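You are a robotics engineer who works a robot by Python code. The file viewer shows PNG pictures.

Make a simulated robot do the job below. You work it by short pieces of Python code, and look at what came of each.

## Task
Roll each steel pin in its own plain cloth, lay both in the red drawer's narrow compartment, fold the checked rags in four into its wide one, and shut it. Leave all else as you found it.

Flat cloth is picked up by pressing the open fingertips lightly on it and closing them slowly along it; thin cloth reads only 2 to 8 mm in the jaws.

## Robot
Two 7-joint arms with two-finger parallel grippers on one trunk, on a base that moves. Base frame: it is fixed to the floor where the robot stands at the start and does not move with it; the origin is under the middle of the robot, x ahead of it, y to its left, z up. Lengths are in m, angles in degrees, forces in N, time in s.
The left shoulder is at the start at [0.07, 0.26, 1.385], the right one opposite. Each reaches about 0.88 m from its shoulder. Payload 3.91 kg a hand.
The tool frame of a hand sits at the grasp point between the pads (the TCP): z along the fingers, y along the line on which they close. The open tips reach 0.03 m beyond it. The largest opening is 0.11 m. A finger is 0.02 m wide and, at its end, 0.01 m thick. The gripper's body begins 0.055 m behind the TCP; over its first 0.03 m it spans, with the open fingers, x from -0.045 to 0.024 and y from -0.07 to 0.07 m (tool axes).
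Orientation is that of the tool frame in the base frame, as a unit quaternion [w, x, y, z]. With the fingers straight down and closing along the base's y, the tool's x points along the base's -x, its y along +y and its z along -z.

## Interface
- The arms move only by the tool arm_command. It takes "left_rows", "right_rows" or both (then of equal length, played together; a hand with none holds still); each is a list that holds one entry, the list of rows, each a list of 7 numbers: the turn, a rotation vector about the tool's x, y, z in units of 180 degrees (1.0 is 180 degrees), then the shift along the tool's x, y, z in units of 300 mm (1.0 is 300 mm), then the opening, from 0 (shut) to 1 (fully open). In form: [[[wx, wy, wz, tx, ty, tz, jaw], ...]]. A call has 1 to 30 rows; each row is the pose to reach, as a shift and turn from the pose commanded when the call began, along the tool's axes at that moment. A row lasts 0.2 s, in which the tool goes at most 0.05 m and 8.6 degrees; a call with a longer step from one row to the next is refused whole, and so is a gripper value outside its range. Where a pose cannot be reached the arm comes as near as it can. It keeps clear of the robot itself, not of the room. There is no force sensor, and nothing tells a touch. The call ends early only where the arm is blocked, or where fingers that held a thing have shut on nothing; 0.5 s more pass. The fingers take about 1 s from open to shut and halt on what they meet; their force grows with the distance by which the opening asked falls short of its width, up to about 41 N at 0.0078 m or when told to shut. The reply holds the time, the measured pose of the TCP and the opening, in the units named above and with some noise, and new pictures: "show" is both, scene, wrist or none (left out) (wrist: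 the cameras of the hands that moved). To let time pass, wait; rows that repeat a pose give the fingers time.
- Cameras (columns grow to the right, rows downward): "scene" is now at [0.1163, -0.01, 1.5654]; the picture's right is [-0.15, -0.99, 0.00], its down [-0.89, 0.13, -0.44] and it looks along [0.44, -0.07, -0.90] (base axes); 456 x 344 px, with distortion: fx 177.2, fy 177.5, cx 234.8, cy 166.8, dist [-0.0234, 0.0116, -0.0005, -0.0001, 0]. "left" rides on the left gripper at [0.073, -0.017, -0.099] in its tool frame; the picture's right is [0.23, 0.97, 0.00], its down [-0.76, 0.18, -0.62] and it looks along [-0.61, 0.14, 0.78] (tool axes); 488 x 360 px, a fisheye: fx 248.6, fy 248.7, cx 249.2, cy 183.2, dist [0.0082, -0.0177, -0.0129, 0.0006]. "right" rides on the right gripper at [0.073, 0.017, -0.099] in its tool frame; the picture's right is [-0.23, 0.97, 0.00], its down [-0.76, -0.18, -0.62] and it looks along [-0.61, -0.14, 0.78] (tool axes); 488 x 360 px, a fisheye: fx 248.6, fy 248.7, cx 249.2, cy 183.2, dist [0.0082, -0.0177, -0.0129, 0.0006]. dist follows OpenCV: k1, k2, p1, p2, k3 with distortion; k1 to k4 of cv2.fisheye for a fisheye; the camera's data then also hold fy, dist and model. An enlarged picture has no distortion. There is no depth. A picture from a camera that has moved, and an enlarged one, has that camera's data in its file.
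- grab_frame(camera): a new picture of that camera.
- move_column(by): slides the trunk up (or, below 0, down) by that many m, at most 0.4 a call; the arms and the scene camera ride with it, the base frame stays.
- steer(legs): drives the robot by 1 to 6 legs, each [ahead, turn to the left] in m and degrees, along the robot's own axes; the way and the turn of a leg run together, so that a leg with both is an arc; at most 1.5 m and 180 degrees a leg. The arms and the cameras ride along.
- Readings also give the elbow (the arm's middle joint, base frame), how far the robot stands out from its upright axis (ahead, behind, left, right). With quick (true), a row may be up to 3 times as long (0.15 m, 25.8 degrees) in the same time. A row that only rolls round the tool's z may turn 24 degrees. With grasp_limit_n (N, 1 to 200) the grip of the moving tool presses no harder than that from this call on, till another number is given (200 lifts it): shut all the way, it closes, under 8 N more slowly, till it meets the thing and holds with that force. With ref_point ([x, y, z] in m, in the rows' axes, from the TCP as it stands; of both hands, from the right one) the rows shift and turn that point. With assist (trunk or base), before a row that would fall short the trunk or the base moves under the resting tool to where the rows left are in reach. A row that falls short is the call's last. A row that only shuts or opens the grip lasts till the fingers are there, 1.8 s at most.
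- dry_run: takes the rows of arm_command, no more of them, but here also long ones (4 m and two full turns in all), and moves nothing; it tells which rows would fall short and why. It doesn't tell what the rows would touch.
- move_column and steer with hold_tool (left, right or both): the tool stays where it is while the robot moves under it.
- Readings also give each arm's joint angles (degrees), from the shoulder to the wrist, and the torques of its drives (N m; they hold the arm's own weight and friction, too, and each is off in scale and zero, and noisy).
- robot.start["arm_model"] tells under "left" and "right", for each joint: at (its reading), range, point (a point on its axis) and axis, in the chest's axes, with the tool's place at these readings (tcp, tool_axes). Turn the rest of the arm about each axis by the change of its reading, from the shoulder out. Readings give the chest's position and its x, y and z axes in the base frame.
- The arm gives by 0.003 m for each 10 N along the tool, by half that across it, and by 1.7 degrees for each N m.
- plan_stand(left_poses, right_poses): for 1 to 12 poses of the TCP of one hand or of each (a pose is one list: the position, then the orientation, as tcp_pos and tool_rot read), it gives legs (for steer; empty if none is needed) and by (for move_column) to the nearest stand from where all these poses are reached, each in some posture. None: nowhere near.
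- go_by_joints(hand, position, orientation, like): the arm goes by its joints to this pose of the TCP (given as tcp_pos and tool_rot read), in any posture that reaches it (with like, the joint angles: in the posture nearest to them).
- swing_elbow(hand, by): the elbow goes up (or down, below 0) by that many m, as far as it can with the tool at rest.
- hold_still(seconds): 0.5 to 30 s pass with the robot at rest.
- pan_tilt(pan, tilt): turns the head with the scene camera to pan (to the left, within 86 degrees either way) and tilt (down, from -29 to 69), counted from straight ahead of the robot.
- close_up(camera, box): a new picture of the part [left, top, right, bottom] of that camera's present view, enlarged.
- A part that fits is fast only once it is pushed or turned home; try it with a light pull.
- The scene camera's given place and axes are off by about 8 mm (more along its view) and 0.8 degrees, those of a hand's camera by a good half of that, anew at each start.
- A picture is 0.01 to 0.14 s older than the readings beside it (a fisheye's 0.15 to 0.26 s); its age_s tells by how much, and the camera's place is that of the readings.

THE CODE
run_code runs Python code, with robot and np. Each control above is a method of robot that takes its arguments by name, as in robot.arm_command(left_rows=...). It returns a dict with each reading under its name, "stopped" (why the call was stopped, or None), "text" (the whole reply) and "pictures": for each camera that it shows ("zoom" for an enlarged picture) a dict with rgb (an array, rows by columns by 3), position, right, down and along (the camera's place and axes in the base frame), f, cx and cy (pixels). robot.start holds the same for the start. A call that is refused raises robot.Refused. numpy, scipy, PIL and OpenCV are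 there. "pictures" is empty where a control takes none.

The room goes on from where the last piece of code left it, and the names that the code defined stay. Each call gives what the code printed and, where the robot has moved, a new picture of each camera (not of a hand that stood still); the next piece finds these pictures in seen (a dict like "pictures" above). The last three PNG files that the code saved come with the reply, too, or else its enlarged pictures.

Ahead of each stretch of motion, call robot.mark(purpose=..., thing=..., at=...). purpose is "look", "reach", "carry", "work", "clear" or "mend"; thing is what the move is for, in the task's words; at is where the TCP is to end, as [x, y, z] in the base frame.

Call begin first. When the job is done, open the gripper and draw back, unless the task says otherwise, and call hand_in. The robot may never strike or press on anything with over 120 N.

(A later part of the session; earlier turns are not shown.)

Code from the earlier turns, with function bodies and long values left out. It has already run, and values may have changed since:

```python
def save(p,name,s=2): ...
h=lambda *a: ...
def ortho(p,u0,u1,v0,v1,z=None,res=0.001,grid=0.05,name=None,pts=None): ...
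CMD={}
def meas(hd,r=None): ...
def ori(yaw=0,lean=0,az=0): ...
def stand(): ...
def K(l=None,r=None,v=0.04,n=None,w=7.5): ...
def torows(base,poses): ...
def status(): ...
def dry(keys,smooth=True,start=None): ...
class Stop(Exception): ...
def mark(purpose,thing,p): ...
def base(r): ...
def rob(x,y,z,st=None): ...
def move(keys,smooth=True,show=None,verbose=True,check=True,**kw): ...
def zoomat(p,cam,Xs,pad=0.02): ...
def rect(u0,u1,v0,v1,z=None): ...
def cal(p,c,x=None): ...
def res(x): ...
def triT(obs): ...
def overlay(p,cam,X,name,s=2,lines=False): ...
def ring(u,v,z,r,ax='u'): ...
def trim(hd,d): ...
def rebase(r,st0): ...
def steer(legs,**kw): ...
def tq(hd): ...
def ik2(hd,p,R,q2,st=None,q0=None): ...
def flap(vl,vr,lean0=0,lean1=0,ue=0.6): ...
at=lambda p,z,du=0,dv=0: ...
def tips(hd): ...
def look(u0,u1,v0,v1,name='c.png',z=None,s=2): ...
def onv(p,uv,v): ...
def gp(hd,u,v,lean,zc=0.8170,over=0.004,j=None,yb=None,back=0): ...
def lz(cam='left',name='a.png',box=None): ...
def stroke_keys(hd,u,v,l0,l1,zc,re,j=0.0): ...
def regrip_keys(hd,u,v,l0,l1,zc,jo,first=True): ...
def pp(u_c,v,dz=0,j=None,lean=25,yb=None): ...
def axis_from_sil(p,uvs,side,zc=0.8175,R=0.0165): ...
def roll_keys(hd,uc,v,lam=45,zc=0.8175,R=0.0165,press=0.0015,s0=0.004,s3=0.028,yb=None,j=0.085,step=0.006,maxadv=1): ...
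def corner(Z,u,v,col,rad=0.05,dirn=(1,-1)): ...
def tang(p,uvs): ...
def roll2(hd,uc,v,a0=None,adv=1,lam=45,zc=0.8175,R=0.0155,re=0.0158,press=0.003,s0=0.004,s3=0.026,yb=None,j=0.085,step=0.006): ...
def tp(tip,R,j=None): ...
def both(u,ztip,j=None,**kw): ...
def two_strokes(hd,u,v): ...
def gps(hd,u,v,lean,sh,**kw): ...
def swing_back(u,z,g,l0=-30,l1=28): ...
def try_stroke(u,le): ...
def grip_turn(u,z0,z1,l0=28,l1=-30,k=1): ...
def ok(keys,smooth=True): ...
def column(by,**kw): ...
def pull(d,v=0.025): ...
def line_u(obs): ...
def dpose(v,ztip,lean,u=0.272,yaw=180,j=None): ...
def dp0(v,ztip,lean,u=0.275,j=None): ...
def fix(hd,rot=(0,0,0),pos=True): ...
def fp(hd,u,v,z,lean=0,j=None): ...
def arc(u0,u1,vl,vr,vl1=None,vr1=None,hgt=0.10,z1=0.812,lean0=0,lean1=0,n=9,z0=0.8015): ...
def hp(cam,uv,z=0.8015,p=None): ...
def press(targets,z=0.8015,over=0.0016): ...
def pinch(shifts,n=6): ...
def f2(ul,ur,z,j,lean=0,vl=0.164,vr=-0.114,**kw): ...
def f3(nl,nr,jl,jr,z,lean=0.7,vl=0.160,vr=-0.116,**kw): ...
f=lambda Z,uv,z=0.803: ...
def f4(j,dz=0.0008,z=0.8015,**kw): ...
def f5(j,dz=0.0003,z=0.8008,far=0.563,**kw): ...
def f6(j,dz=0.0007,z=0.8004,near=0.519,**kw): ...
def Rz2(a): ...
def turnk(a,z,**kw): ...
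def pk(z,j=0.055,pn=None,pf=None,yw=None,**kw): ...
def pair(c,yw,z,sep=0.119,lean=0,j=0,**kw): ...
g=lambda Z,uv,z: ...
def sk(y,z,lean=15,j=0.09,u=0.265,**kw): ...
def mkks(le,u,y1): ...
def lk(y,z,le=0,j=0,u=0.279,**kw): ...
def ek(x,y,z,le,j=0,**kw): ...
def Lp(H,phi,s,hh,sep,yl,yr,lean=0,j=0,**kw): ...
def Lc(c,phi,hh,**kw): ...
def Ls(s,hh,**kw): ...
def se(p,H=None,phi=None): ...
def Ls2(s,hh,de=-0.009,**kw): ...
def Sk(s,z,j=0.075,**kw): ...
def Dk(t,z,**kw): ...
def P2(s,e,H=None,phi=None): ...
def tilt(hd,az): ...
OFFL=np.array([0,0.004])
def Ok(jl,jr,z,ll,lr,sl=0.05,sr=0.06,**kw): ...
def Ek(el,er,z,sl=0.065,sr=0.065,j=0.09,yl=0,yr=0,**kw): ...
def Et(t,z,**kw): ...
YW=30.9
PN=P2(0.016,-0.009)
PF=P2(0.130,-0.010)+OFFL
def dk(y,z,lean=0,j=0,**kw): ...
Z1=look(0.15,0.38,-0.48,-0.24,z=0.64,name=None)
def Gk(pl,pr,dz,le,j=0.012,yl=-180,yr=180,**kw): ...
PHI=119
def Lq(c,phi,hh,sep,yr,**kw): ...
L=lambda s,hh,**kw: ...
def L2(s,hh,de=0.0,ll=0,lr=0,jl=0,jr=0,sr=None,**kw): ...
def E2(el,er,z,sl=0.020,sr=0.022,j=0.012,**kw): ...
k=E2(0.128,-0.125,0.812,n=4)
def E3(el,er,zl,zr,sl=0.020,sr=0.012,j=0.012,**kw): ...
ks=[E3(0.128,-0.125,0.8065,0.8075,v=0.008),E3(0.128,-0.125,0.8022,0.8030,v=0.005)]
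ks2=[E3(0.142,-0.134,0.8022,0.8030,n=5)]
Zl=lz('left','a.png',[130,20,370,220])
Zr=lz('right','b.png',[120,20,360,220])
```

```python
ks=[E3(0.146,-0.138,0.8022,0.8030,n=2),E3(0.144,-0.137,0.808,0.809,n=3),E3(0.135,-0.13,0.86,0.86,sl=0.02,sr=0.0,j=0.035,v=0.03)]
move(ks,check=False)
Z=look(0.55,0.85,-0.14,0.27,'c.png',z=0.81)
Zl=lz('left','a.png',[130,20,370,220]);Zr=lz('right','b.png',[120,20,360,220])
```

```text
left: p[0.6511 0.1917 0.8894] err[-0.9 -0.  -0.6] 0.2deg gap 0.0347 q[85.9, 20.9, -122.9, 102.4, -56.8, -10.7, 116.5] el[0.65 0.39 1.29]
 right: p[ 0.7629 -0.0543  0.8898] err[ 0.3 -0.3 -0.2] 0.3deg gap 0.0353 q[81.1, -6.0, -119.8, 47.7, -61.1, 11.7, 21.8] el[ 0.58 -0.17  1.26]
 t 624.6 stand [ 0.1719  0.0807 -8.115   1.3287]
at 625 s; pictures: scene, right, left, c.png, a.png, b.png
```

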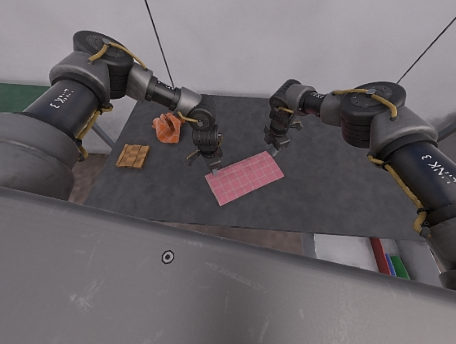

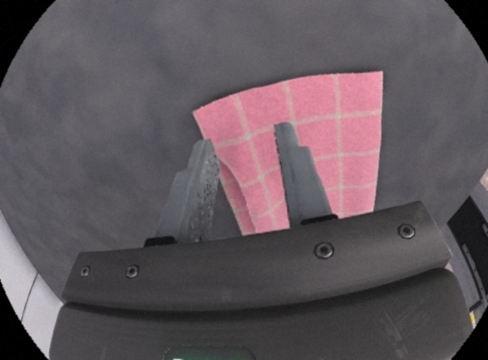

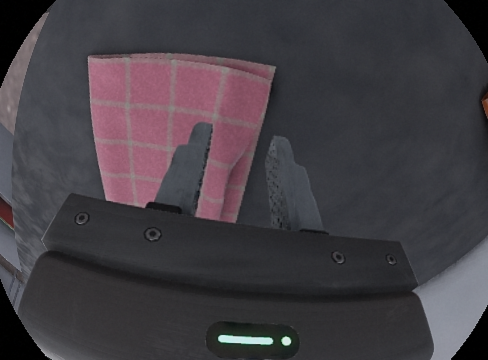

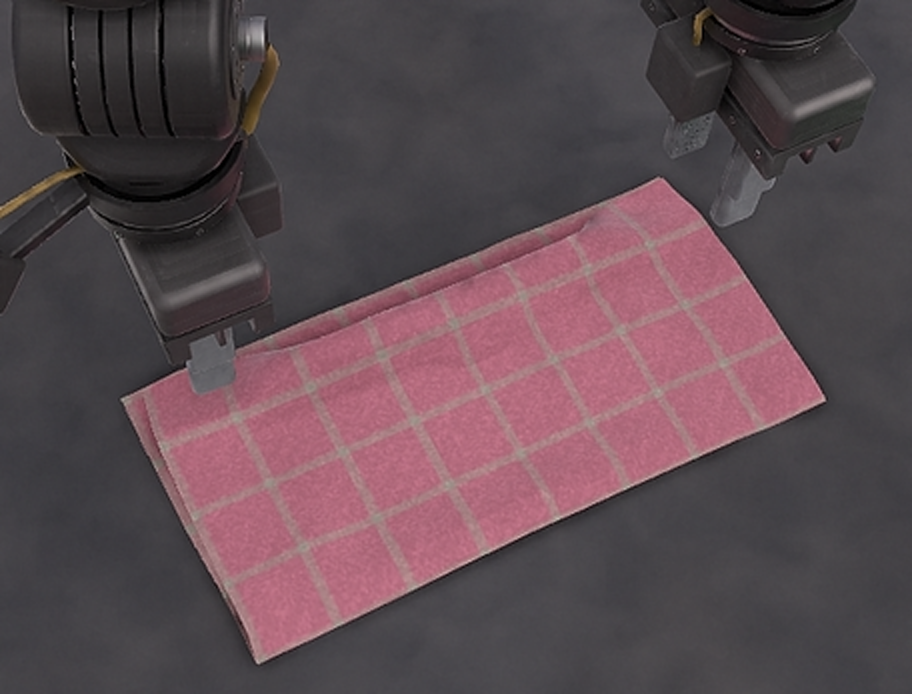

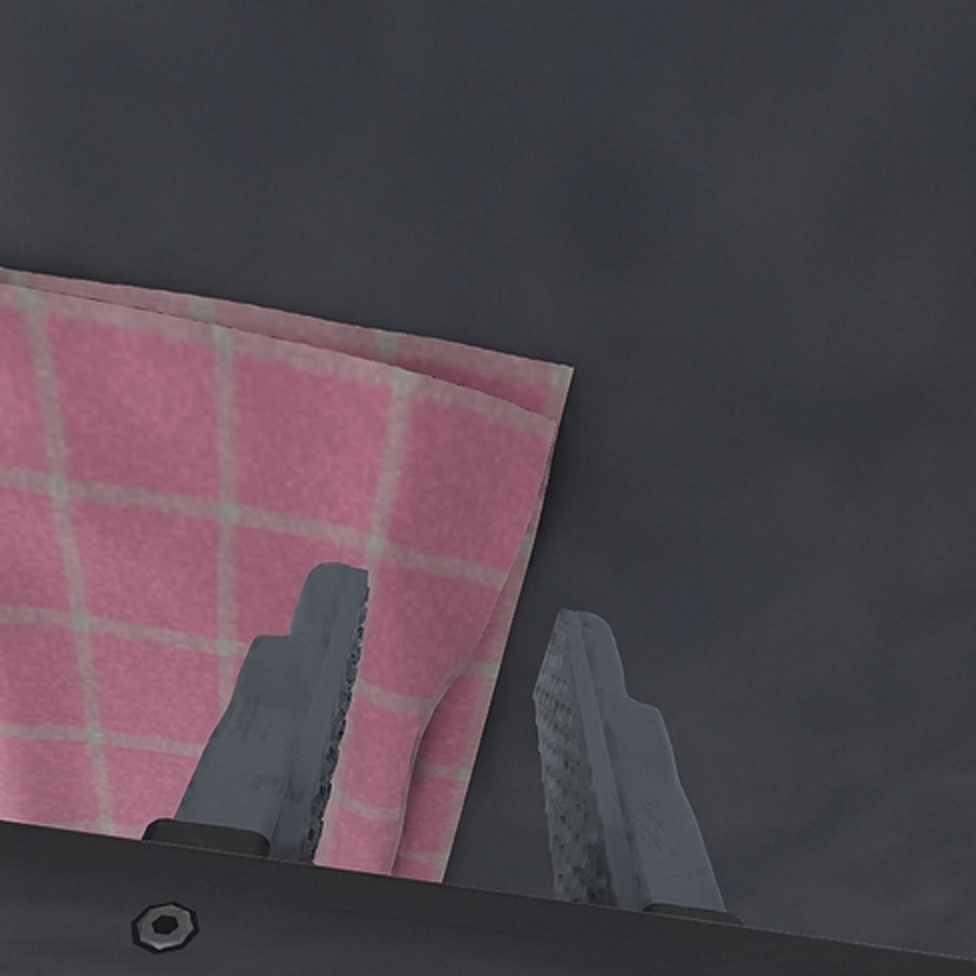

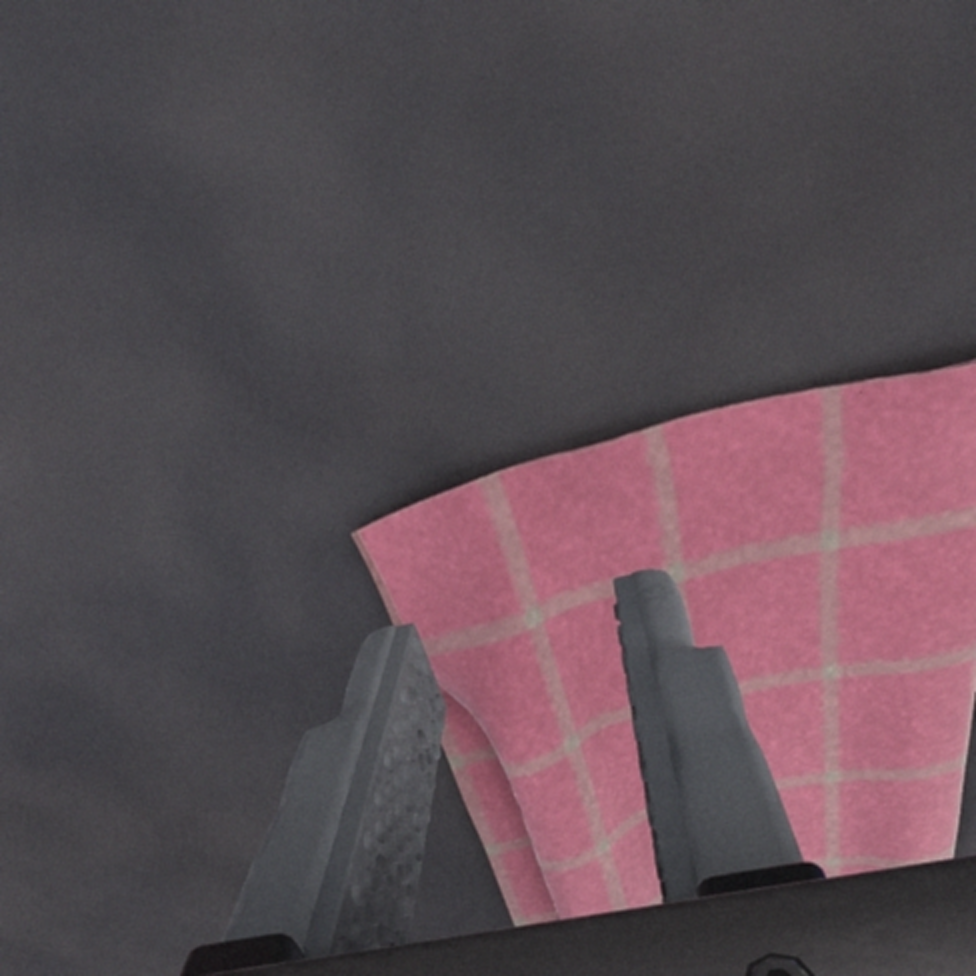

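```python
pts={'nl':(258,664),'nr':(826,400),'fl':(121,400),'fltop':(143,396),'fr':(660,177),'mid0':(556,517),'mid1':(522,452),'mid2':(487,387),'mid3':(455,325),'midtuck':(440,291),'hem':(425,273)}
Q={k_:g(Z,uv,0.803) for k_,uv in pts.items()}
for k_,q in Q.items(): print(k_,q,se(q))
print('L',se(g(Zl,(573,367),.802)),se(g(Zl,(556,422),.804)),'R',se(g(Zr,(352,532),.803)))
print(np.degrees(np.arctan2(*(Q['nl']-Q['nr'])[1::-1])))
print(PN,PF,YW)
```

```text
nl [0.515 0.149 0.803] [-0.119  0.168]
nr [ 0.672 -0.124  0.803] [-0.114 -0.147]
fl [0.647 0.233 0.803] [0.038 0.177]
fltop [0.65  0.223 0.803] [0.035 0.167]
fr [ 0.805 -0.042  0.803] [ 0.042 -0.14 ]
mid0 [0.598 0.012 0.803] [-0.112  0.007]
mid1 [0.632 0.03  0.803] [-0.074  0.007]
mid2 [0.667 0.048 0.803] [-0.035  0.006]
mid3 [0.703 0.066 0.803] [0.006 0.004]
midtuck [0.723 0.075 0.803] [0.027 0.002]
hem [0.733 0.084 0.803] [0.04  0.005]
L [0.038 0.179] [0.037 0.168] R [ 0.045 -0.139]
119.90284484180928
[ 0.5779 -0.0125] [0.6762 0.0492] 30.9
at 625 s; pictures: none, as the robot has not moved
```

```python
Zd=look(0.15,0.40,-0.55,-0.25,'c.png',z=0.64)
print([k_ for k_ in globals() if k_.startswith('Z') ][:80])
import glob,os
print(sorted(glob.glob('*.png'),key=os.path.getmtime)[-20:])
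```

```text
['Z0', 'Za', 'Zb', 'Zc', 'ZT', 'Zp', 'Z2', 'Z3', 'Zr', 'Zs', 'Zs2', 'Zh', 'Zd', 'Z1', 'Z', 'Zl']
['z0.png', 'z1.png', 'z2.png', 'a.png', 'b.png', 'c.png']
at 625 s; pictures: c.png
```

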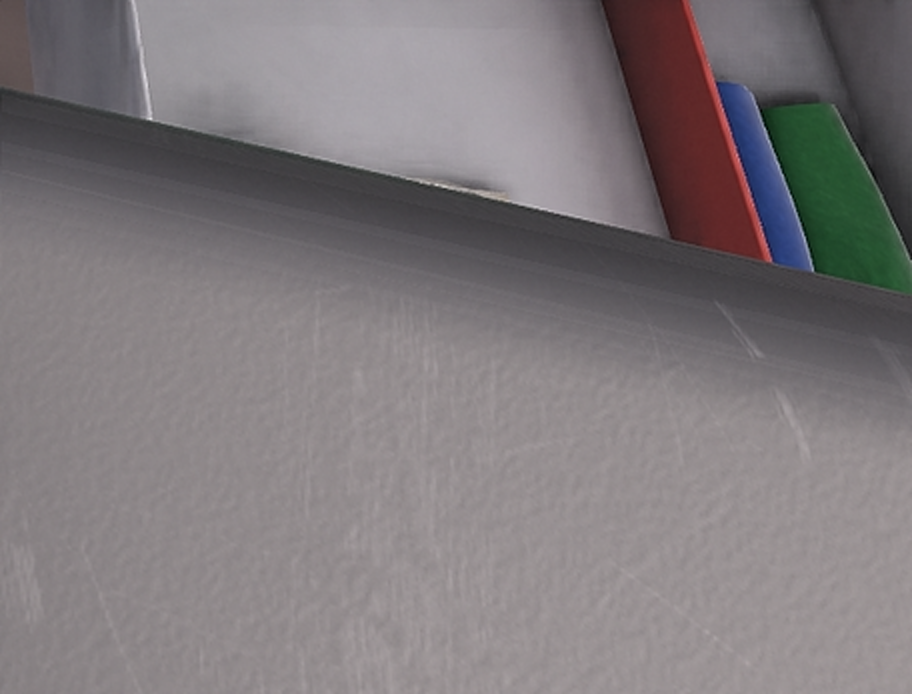

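```python
import linecache
ortho(Z1,0.14,0.40,-0.52,-0.24,z=0.633,res=0.0004,name='c.png');save(Z1,'a.png',2)
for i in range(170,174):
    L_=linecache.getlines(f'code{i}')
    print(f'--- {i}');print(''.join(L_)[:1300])
```

```text
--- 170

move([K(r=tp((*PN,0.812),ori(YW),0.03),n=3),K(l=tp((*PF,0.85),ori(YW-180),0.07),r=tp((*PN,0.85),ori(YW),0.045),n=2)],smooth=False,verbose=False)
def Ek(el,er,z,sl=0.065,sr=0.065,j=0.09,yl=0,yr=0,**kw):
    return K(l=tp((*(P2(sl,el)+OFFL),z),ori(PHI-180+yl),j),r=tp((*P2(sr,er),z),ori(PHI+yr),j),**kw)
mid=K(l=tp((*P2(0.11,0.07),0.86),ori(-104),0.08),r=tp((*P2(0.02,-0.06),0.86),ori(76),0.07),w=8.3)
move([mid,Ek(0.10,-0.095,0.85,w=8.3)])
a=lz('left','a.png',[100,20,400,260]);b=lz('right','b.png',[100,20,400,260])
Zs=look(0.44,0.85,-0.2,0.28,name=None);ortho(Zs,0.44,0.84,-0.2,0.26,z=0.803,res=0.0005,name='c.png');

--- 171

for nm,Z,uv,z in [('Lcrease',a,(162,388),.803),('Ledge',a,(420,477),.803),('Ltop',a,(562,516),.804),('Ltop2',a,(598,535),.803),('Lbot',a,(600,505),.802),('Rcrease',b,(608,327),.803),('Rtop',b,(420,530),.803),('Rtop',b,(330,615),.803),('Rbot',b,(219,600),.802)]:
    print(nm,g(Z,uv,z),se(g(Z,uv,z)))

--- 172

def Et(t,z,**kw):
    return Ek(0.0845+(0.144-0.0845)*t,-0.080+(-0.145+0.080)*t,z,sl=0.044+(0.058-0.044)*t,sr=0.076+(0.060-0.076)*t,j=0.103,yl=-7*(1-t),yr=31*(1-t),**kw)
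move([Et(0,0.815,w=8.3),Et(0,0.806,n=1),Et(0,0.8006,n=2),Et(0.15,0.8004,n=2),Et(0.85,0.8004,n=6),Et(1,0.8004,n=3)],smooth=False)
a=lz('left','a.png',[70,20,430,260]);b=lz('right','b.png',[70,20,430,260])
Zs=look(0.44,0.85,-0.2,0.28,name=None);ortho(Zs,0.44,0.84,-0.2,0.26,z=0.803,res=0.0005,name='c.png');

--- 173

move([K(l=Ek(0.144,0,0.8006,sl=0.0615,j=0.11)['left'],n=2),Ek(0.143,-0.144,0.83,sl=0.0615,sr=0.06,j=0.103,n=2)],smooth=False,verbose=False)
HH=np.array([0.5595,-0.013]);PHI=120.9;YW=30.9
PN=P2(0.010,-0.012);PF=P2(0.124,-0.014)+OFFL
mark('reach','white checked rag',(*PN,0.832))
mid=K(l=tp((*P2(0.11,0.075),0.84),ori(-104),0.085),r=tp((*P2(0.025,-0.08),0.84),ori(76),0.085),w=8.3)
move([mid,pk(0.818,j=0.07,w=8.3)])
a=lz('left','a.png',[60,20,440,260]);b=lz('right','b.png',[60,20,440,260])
at 625 s; pictures: c.png, a.png
```

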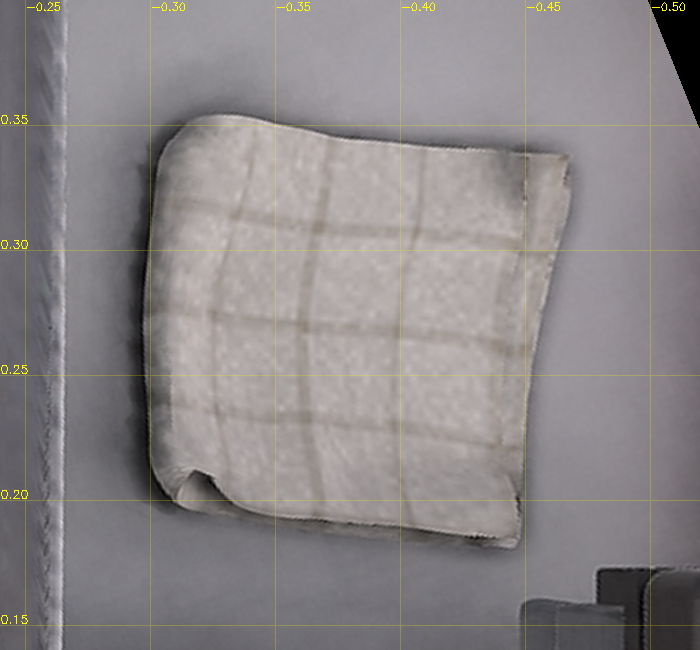

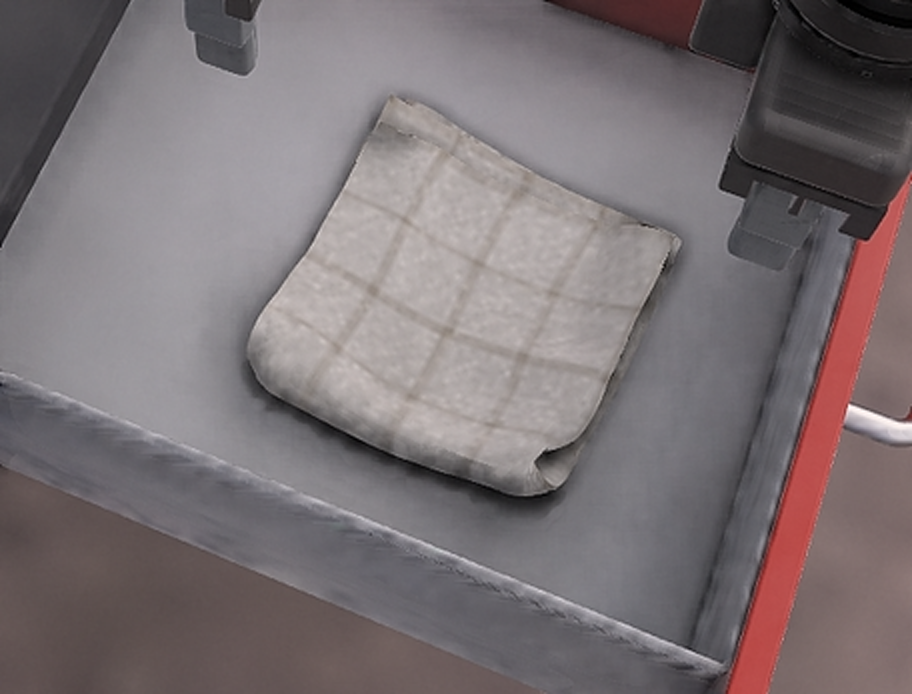

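```python
OFFL=np.array([0.0,0.0])
YW=30.4
PN=P2(-0.101,0.004);PF=P2(0.013,0.008)
mark('reach','pink checked rag',(*PN,0.832))
mid=K(l=tp((*P2(0.012,0.085),0.85),ori(-105),0.055),r=tp((*P2(-0.075,-0.075),0.85),ori(75),0.055),w=8.3)
ks=[mid,pk(0.818,j=0.07,w=8.3)]
print(ok(ks))
move(ks)
a=lz('left','a.png',[60,20,440,260]);b=lz('right','b.png',[60,20,440,260])
```

```text
True
 left: p[0.7076 0.0726 0.8478] err[ 0.1 -0.7 -0.2] 0.1deg gap 0.0667 q[74.1, 3.5, -109.3, 66.7, -65.4, -6.7, 13.1] el[0.63 0.27 1.22]
 right: p[0.6095 0.0136 0.848 ] err[-0.2 -0.9  0. ] 0.1deg gap 0.0685 q[70.9, -1.3, -107.2, 80.2, -70.4, -16.0, 133.0] el[ 0.56 -0.2   1.2 ]
 t 628.3 stand [ 0.1716  0.0804 -8.1078  1.3283]
at 628 s; pictures: scene, right, left, a.png, b.png
```

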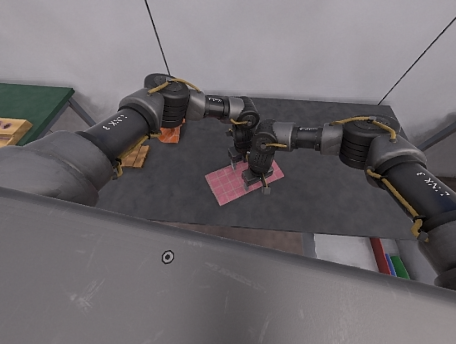

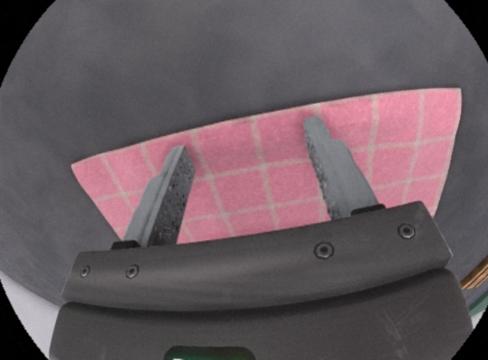

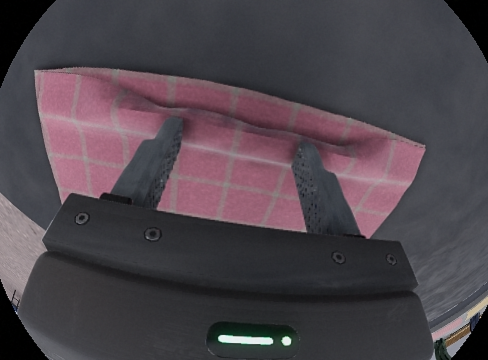

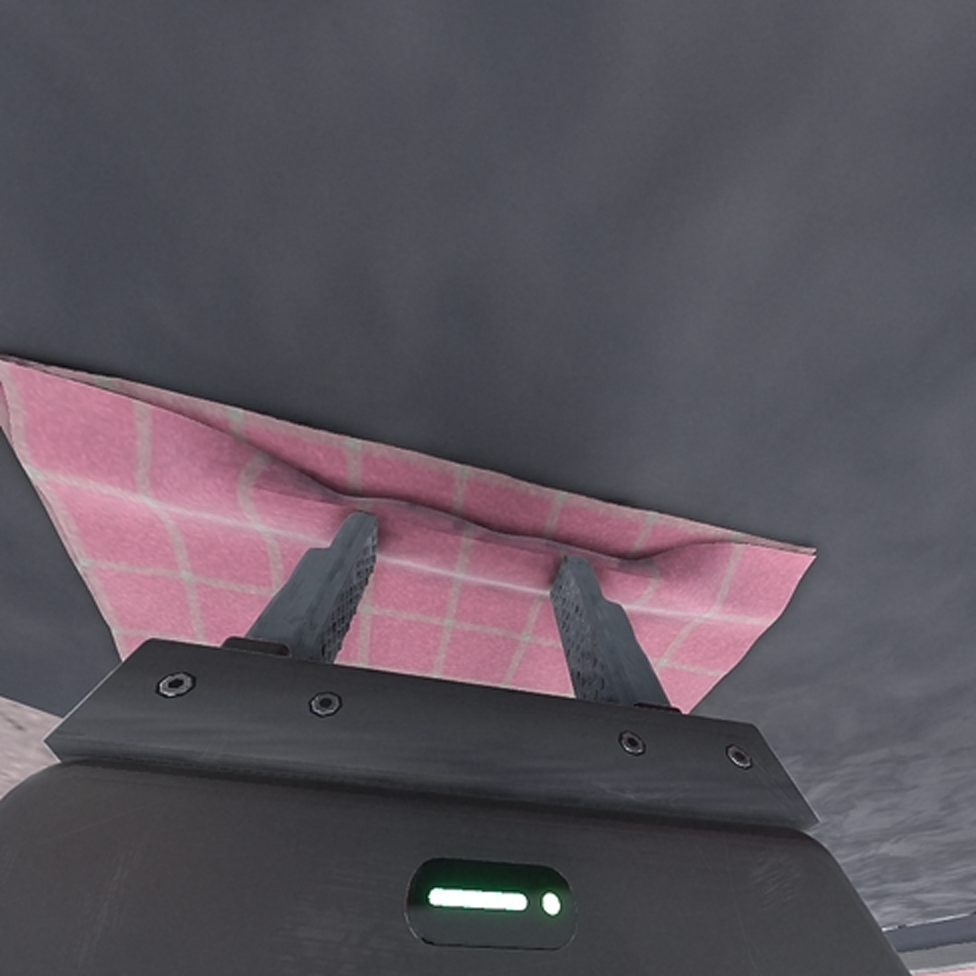

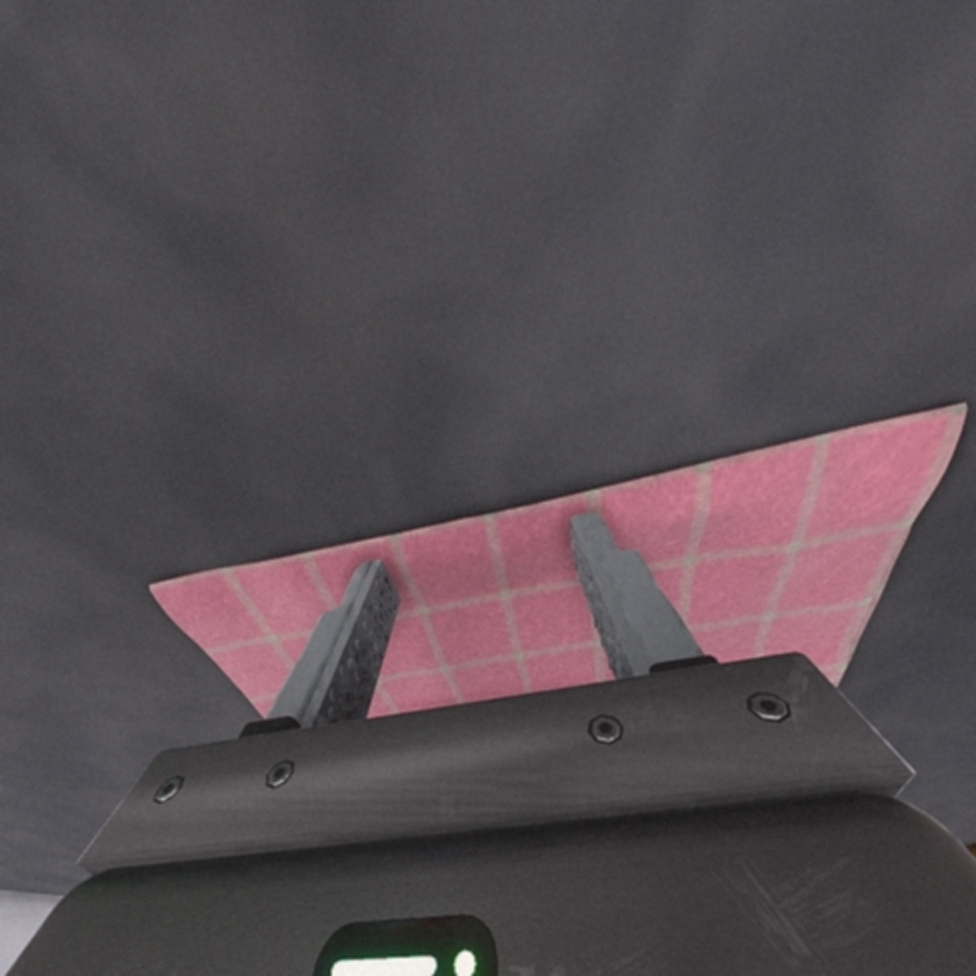

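```python
for nm,Z_,uv,z in [('stripe1',a,(452,577),.806),('stripe2',a,(446,622),.804),('botstripe',a,(462,470),.802),('ridge',a,(458,520),.812),('Lc',a,(815,549),.802),('crease',b,(490,515),.805),('crease',b,(595,492),.805),('crease',b,(397,537),.805),('stripe',b,(504,593),.804),('Rc',b,(150,586),.803),('Lc',b,(966,404),.803)]:
    print(nm,se(g(Z_,uv,z)))
print(se(meas('left')[0]),se(meas('right')[0]))
a2=lz('left','a.png',[150,70,330,190])
print(triT([(Z,h(440,291)),(a,h(458,520))]),triT([(Z,h(455,325)),(a,h(452,577))]),triT([(Z,h(556,517)),(b,h(490,515))]))
```

```text
stripe1 [-0.004  0.014]
stripe2 [-0.031  0.012]
botstripe [0.04  0.019]
ridge [0.025 0.017]
Lc [ 0.045 -0.136]
crease [-0.113  0.008]
crease [-0.114  0.048]
crease [-0.112 -0.031]
stripe [-0.075  0.007]
Rc [-0.111 -0.147]
Lc [-0.117  0.169]
[0.013 0.007] [-0.102  0.003]
(array([0.715 , 0.0812, 0.8123]), [0.0061, 0.0061]) (array([0.6946, 0.0698, 0.8144]), [0.0034, 0.0034]) (array([0.5978, 0.0125, 0.8035]), [0.0002, 0.0002])
at 628 s; pictures: a.png
```

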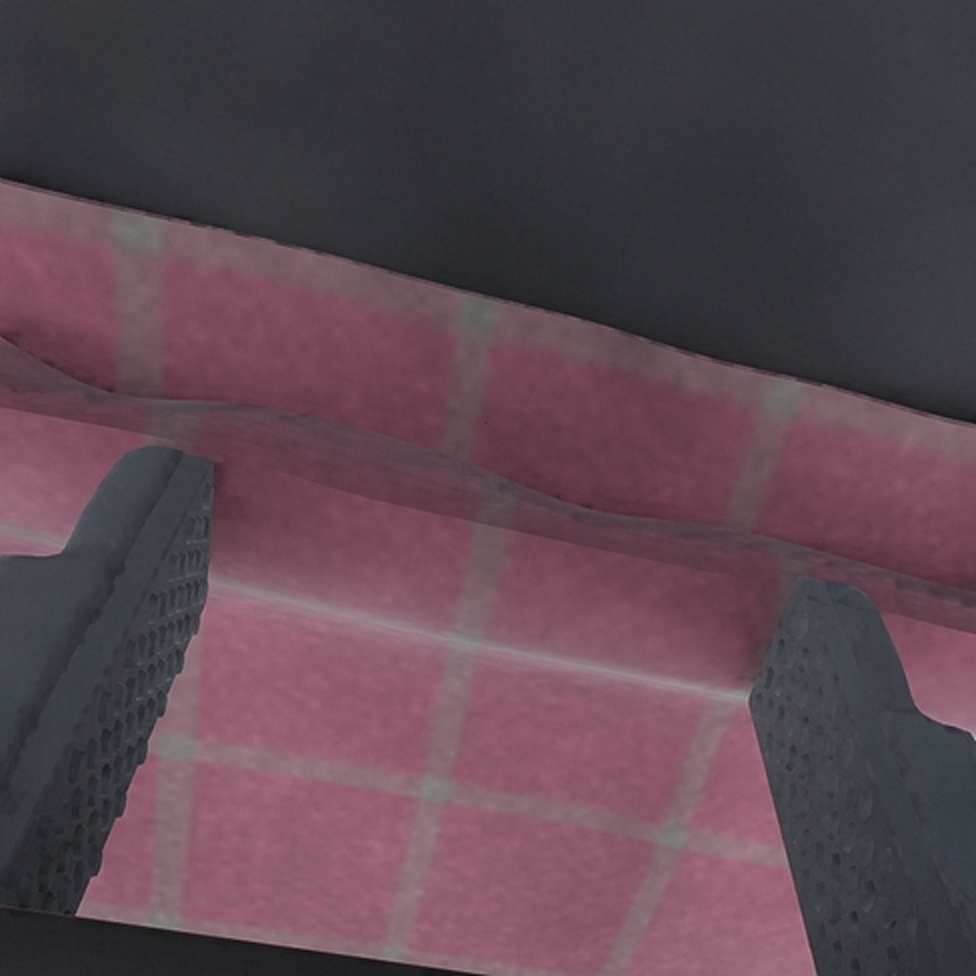

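```python
PN=P2(-0.103,0.004);PF=P2(0.011,0.009)
mark('work','pink checked rag: second fold',(*PN,0.832))
move([pk(0.811,j=0.07,n=1)],verbose=False)
press({'left':PF,'right':PN},z=0.8028,over=0.0024)
pinch({'left':(0,0,0),'right':(0,0,0)},n=12)
a=lz('left','a.png',[160,50,340,200]);b=lz('right','b.png',[160,50,340,200])
```

```text
give {'left': 2.4, 'right': 1.7}
gap {'left': 0.0096, 'right': 0.0034}
at 636 s; pictures: scene, right, left, a.png, b.png
```

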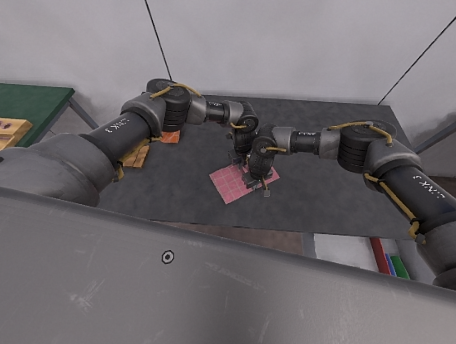

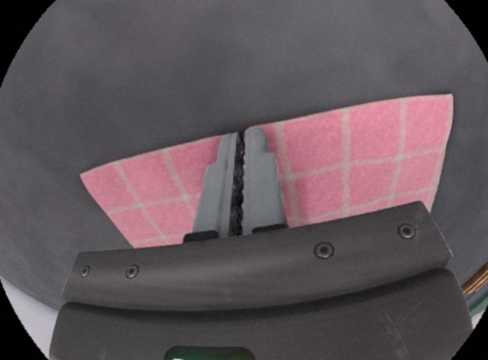

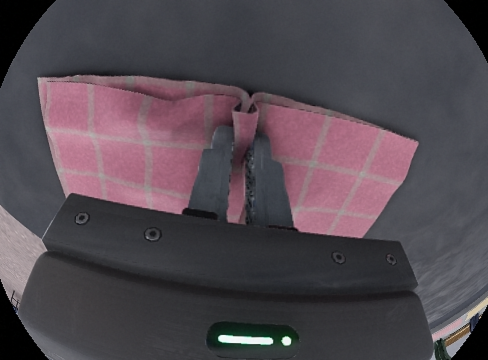

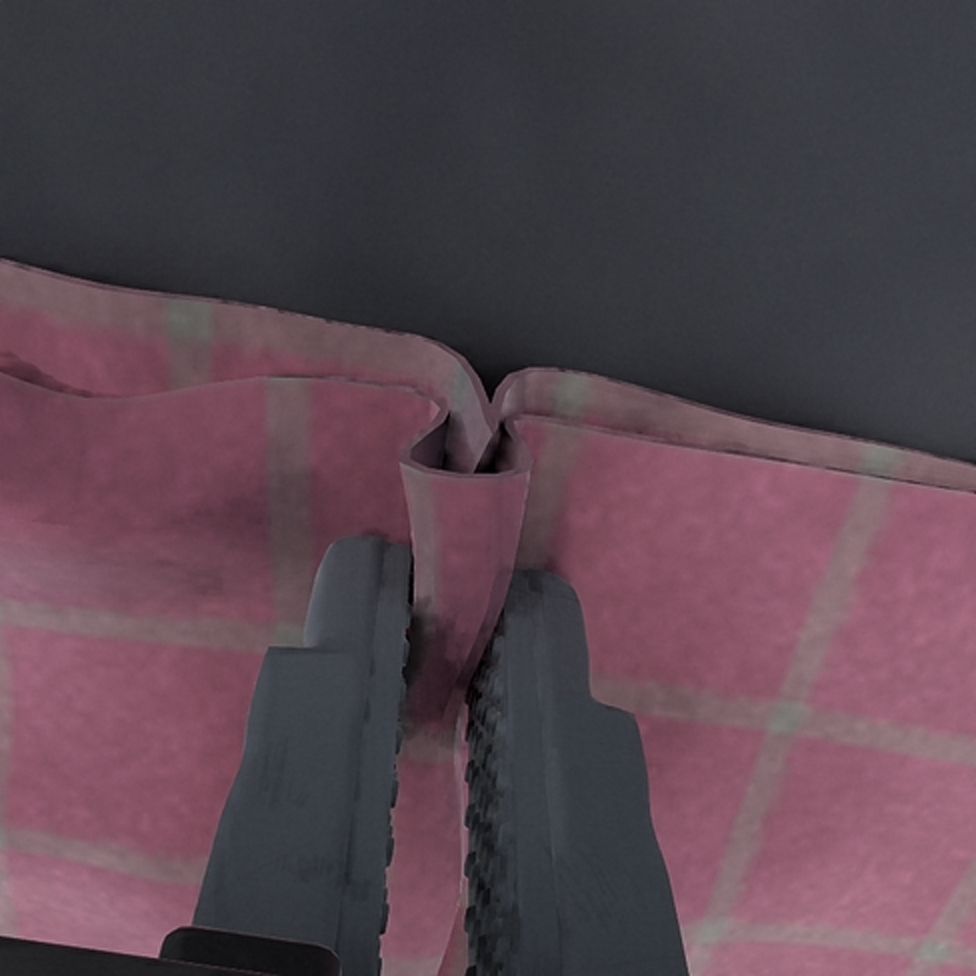

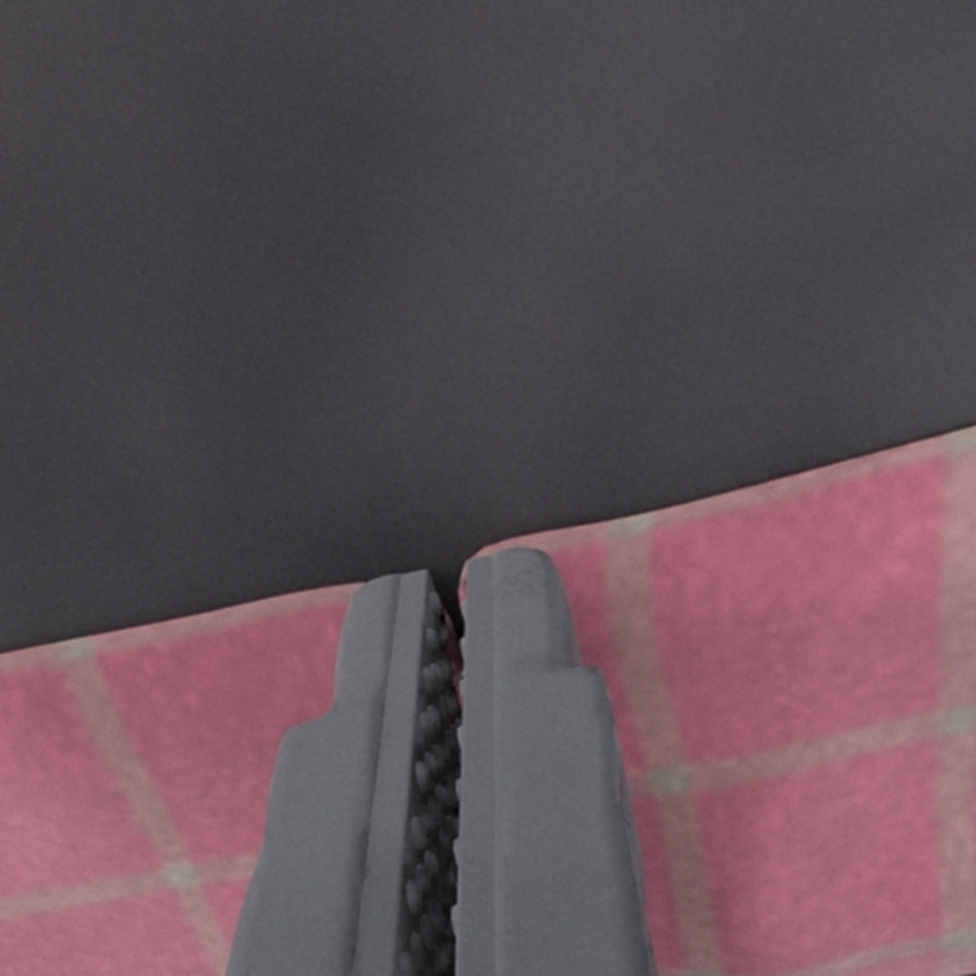

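```python
move([pk(0.832,j=0,n=3)])
a=lz('left','a.png',[130,30,370,220]);b=lz('right','b.png',[130,30,370,220])
```

```text
left: p[0.7042 0.0721 0.8613] err[-1.  -1.1 -0.7] 0.4deg gap 0.0087 q[75.1, 4.5, -107.8, 69.7, -67.0, -7.1, 14.6] el[0.64 0.28 1.22]
 right: p[0.6085 0.0116 0.8625] err[ 0.5 -1.9  0.5] 0.5deg gap 0.0034 q[71.9, -0.2, -105.5, 83.1, -72.2, -16.4, 134.4] el[ 0.56 -0.21  1.2 ]
 t 636.7 stand [ 0.1715  0.0803 -8.1078  1.3283]
at 637 s; pictures: scene, right, left, a.png, b.png
```

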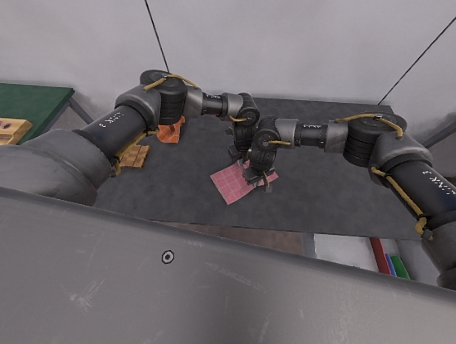

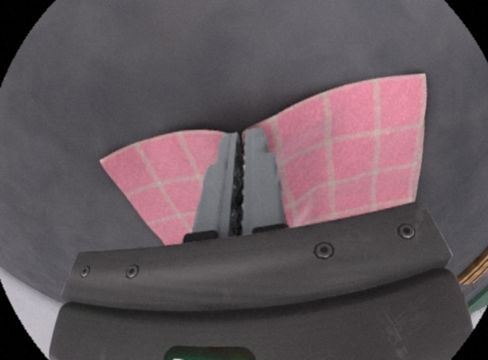

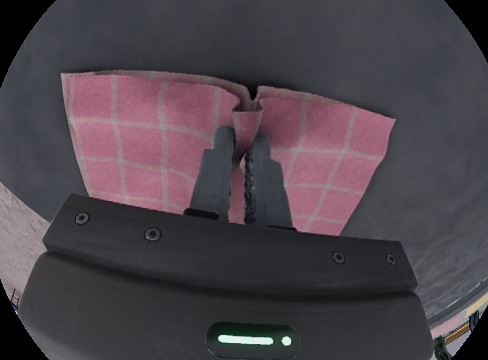

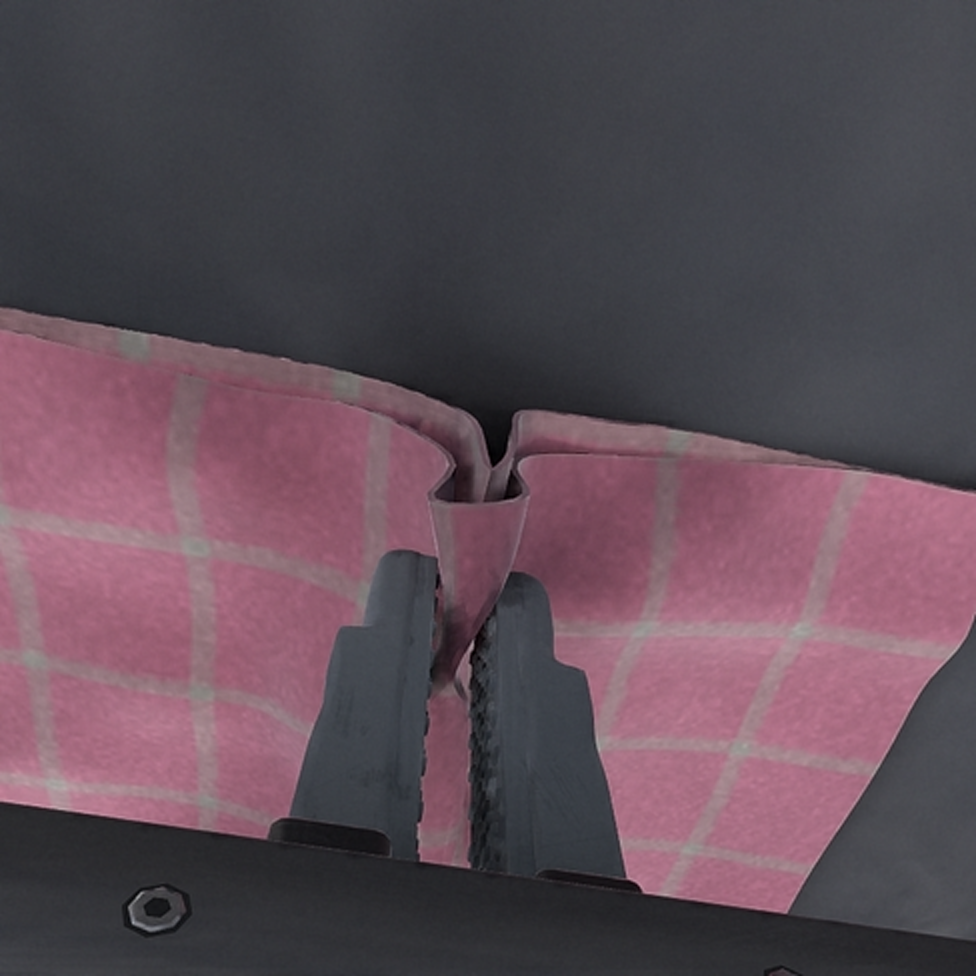

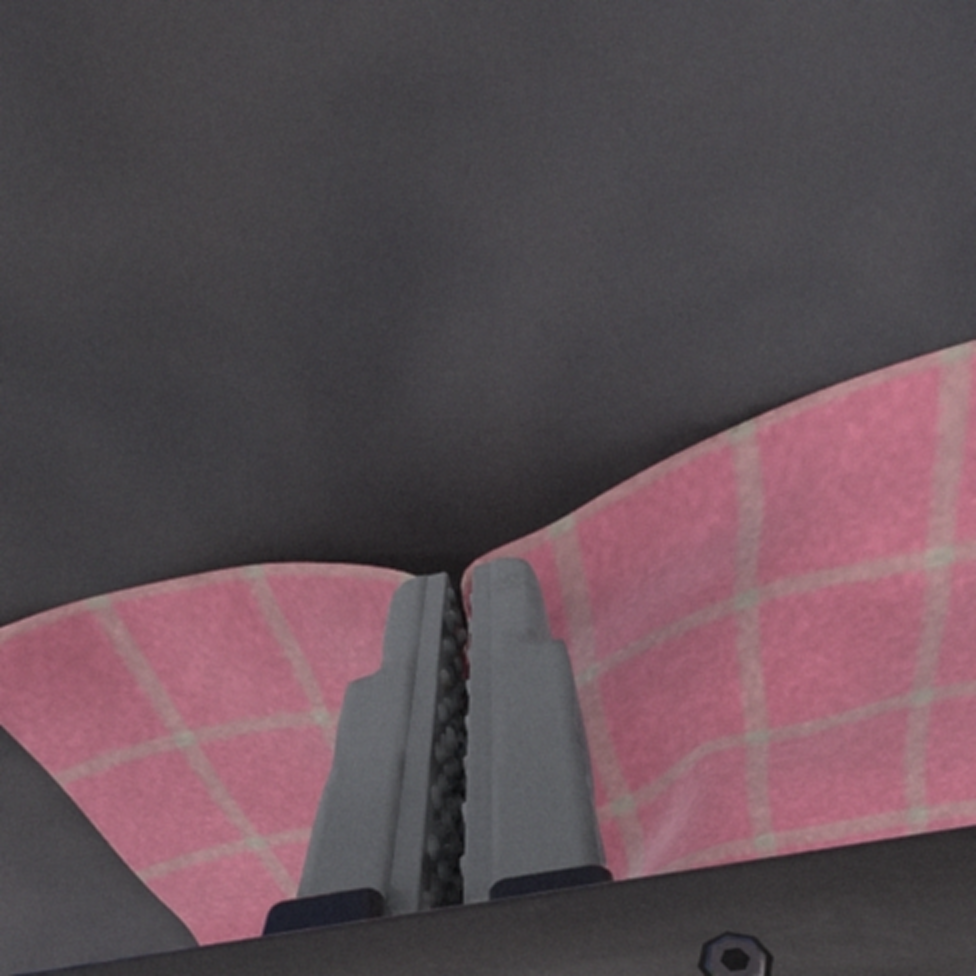

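```python
SEP2=float(np.linalg.norm(PF-PN));print(SEP2)
c0=(PF+PN)/2;yw0=float(np.degrees(np.arctan2(*(PF-PN)[::-1])));print(yw0)
mark('carry','pink checked rag',(0.21,-0.38,0.70))
c1=rob(0.55,0.0,0)
move([pair(c0,yw0,0.90,sep=SEP2),pair(c0+[0.012,0],40,0.96,sep=SEP2),pair(c1,72,0.985,sep=SEP2)],verbose=False)
r=steer([[0,-72]])
status()
Zs=look(0.05,0.5,-0.75,-0.2,z=0.7)
zl=lz('left','a.png',[120,10,380,230]);zr=lz('right','b.png',[120,10,380,230])
```

```text
0.1141095964413159
31.511363267163116
 left: p[ 0.3286 -0.4596  1.0148] err[-0.8  0.1 -0.3] 0.2deg gap 0.0087 q[95.7, 3.3, -111.9, 78.0, -69.8, 10.0, 65.6] el[ 0.5  -0.31  1.35]
 right: p[ 0.2141 -0.4618  1.0151] err[-1.2 -0.6  0. ] 0.4deg gap 0.0031 q[99.1, 3.6, -117.2, 85.3, -63.9, 11.0, 91.9] el[ 0.   -0.41  1.38]
 t 643.2 stand [  0.1706   0.0798 -79.4085   1.3285]
 left: p[ 0.3286 -0.4596  1.0148] err[-0.8  0.1 -0.3] 0.2deg gap 0.0087 q[95.7, 3.3, -111.9, 78.0, -69.8, 10.0, 65.6] el[ 0.5  -0.31  1.35]
 right: p[ 0.2141 -0.4618  1.0151] err[-1.2 -0.6  0. ] 0.4deg gap 0.0031 q[99.1, 3.6, -117.2, 85.3, -63.9, 11.0, 91.9] el[ 0.   -0.41  1.38]
 t 643.2 stand [  0.1706   0.0798 -79.4085   1.3285]
at 644 s; pictures: scene, right, left, c.png, a.png, b.png
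```

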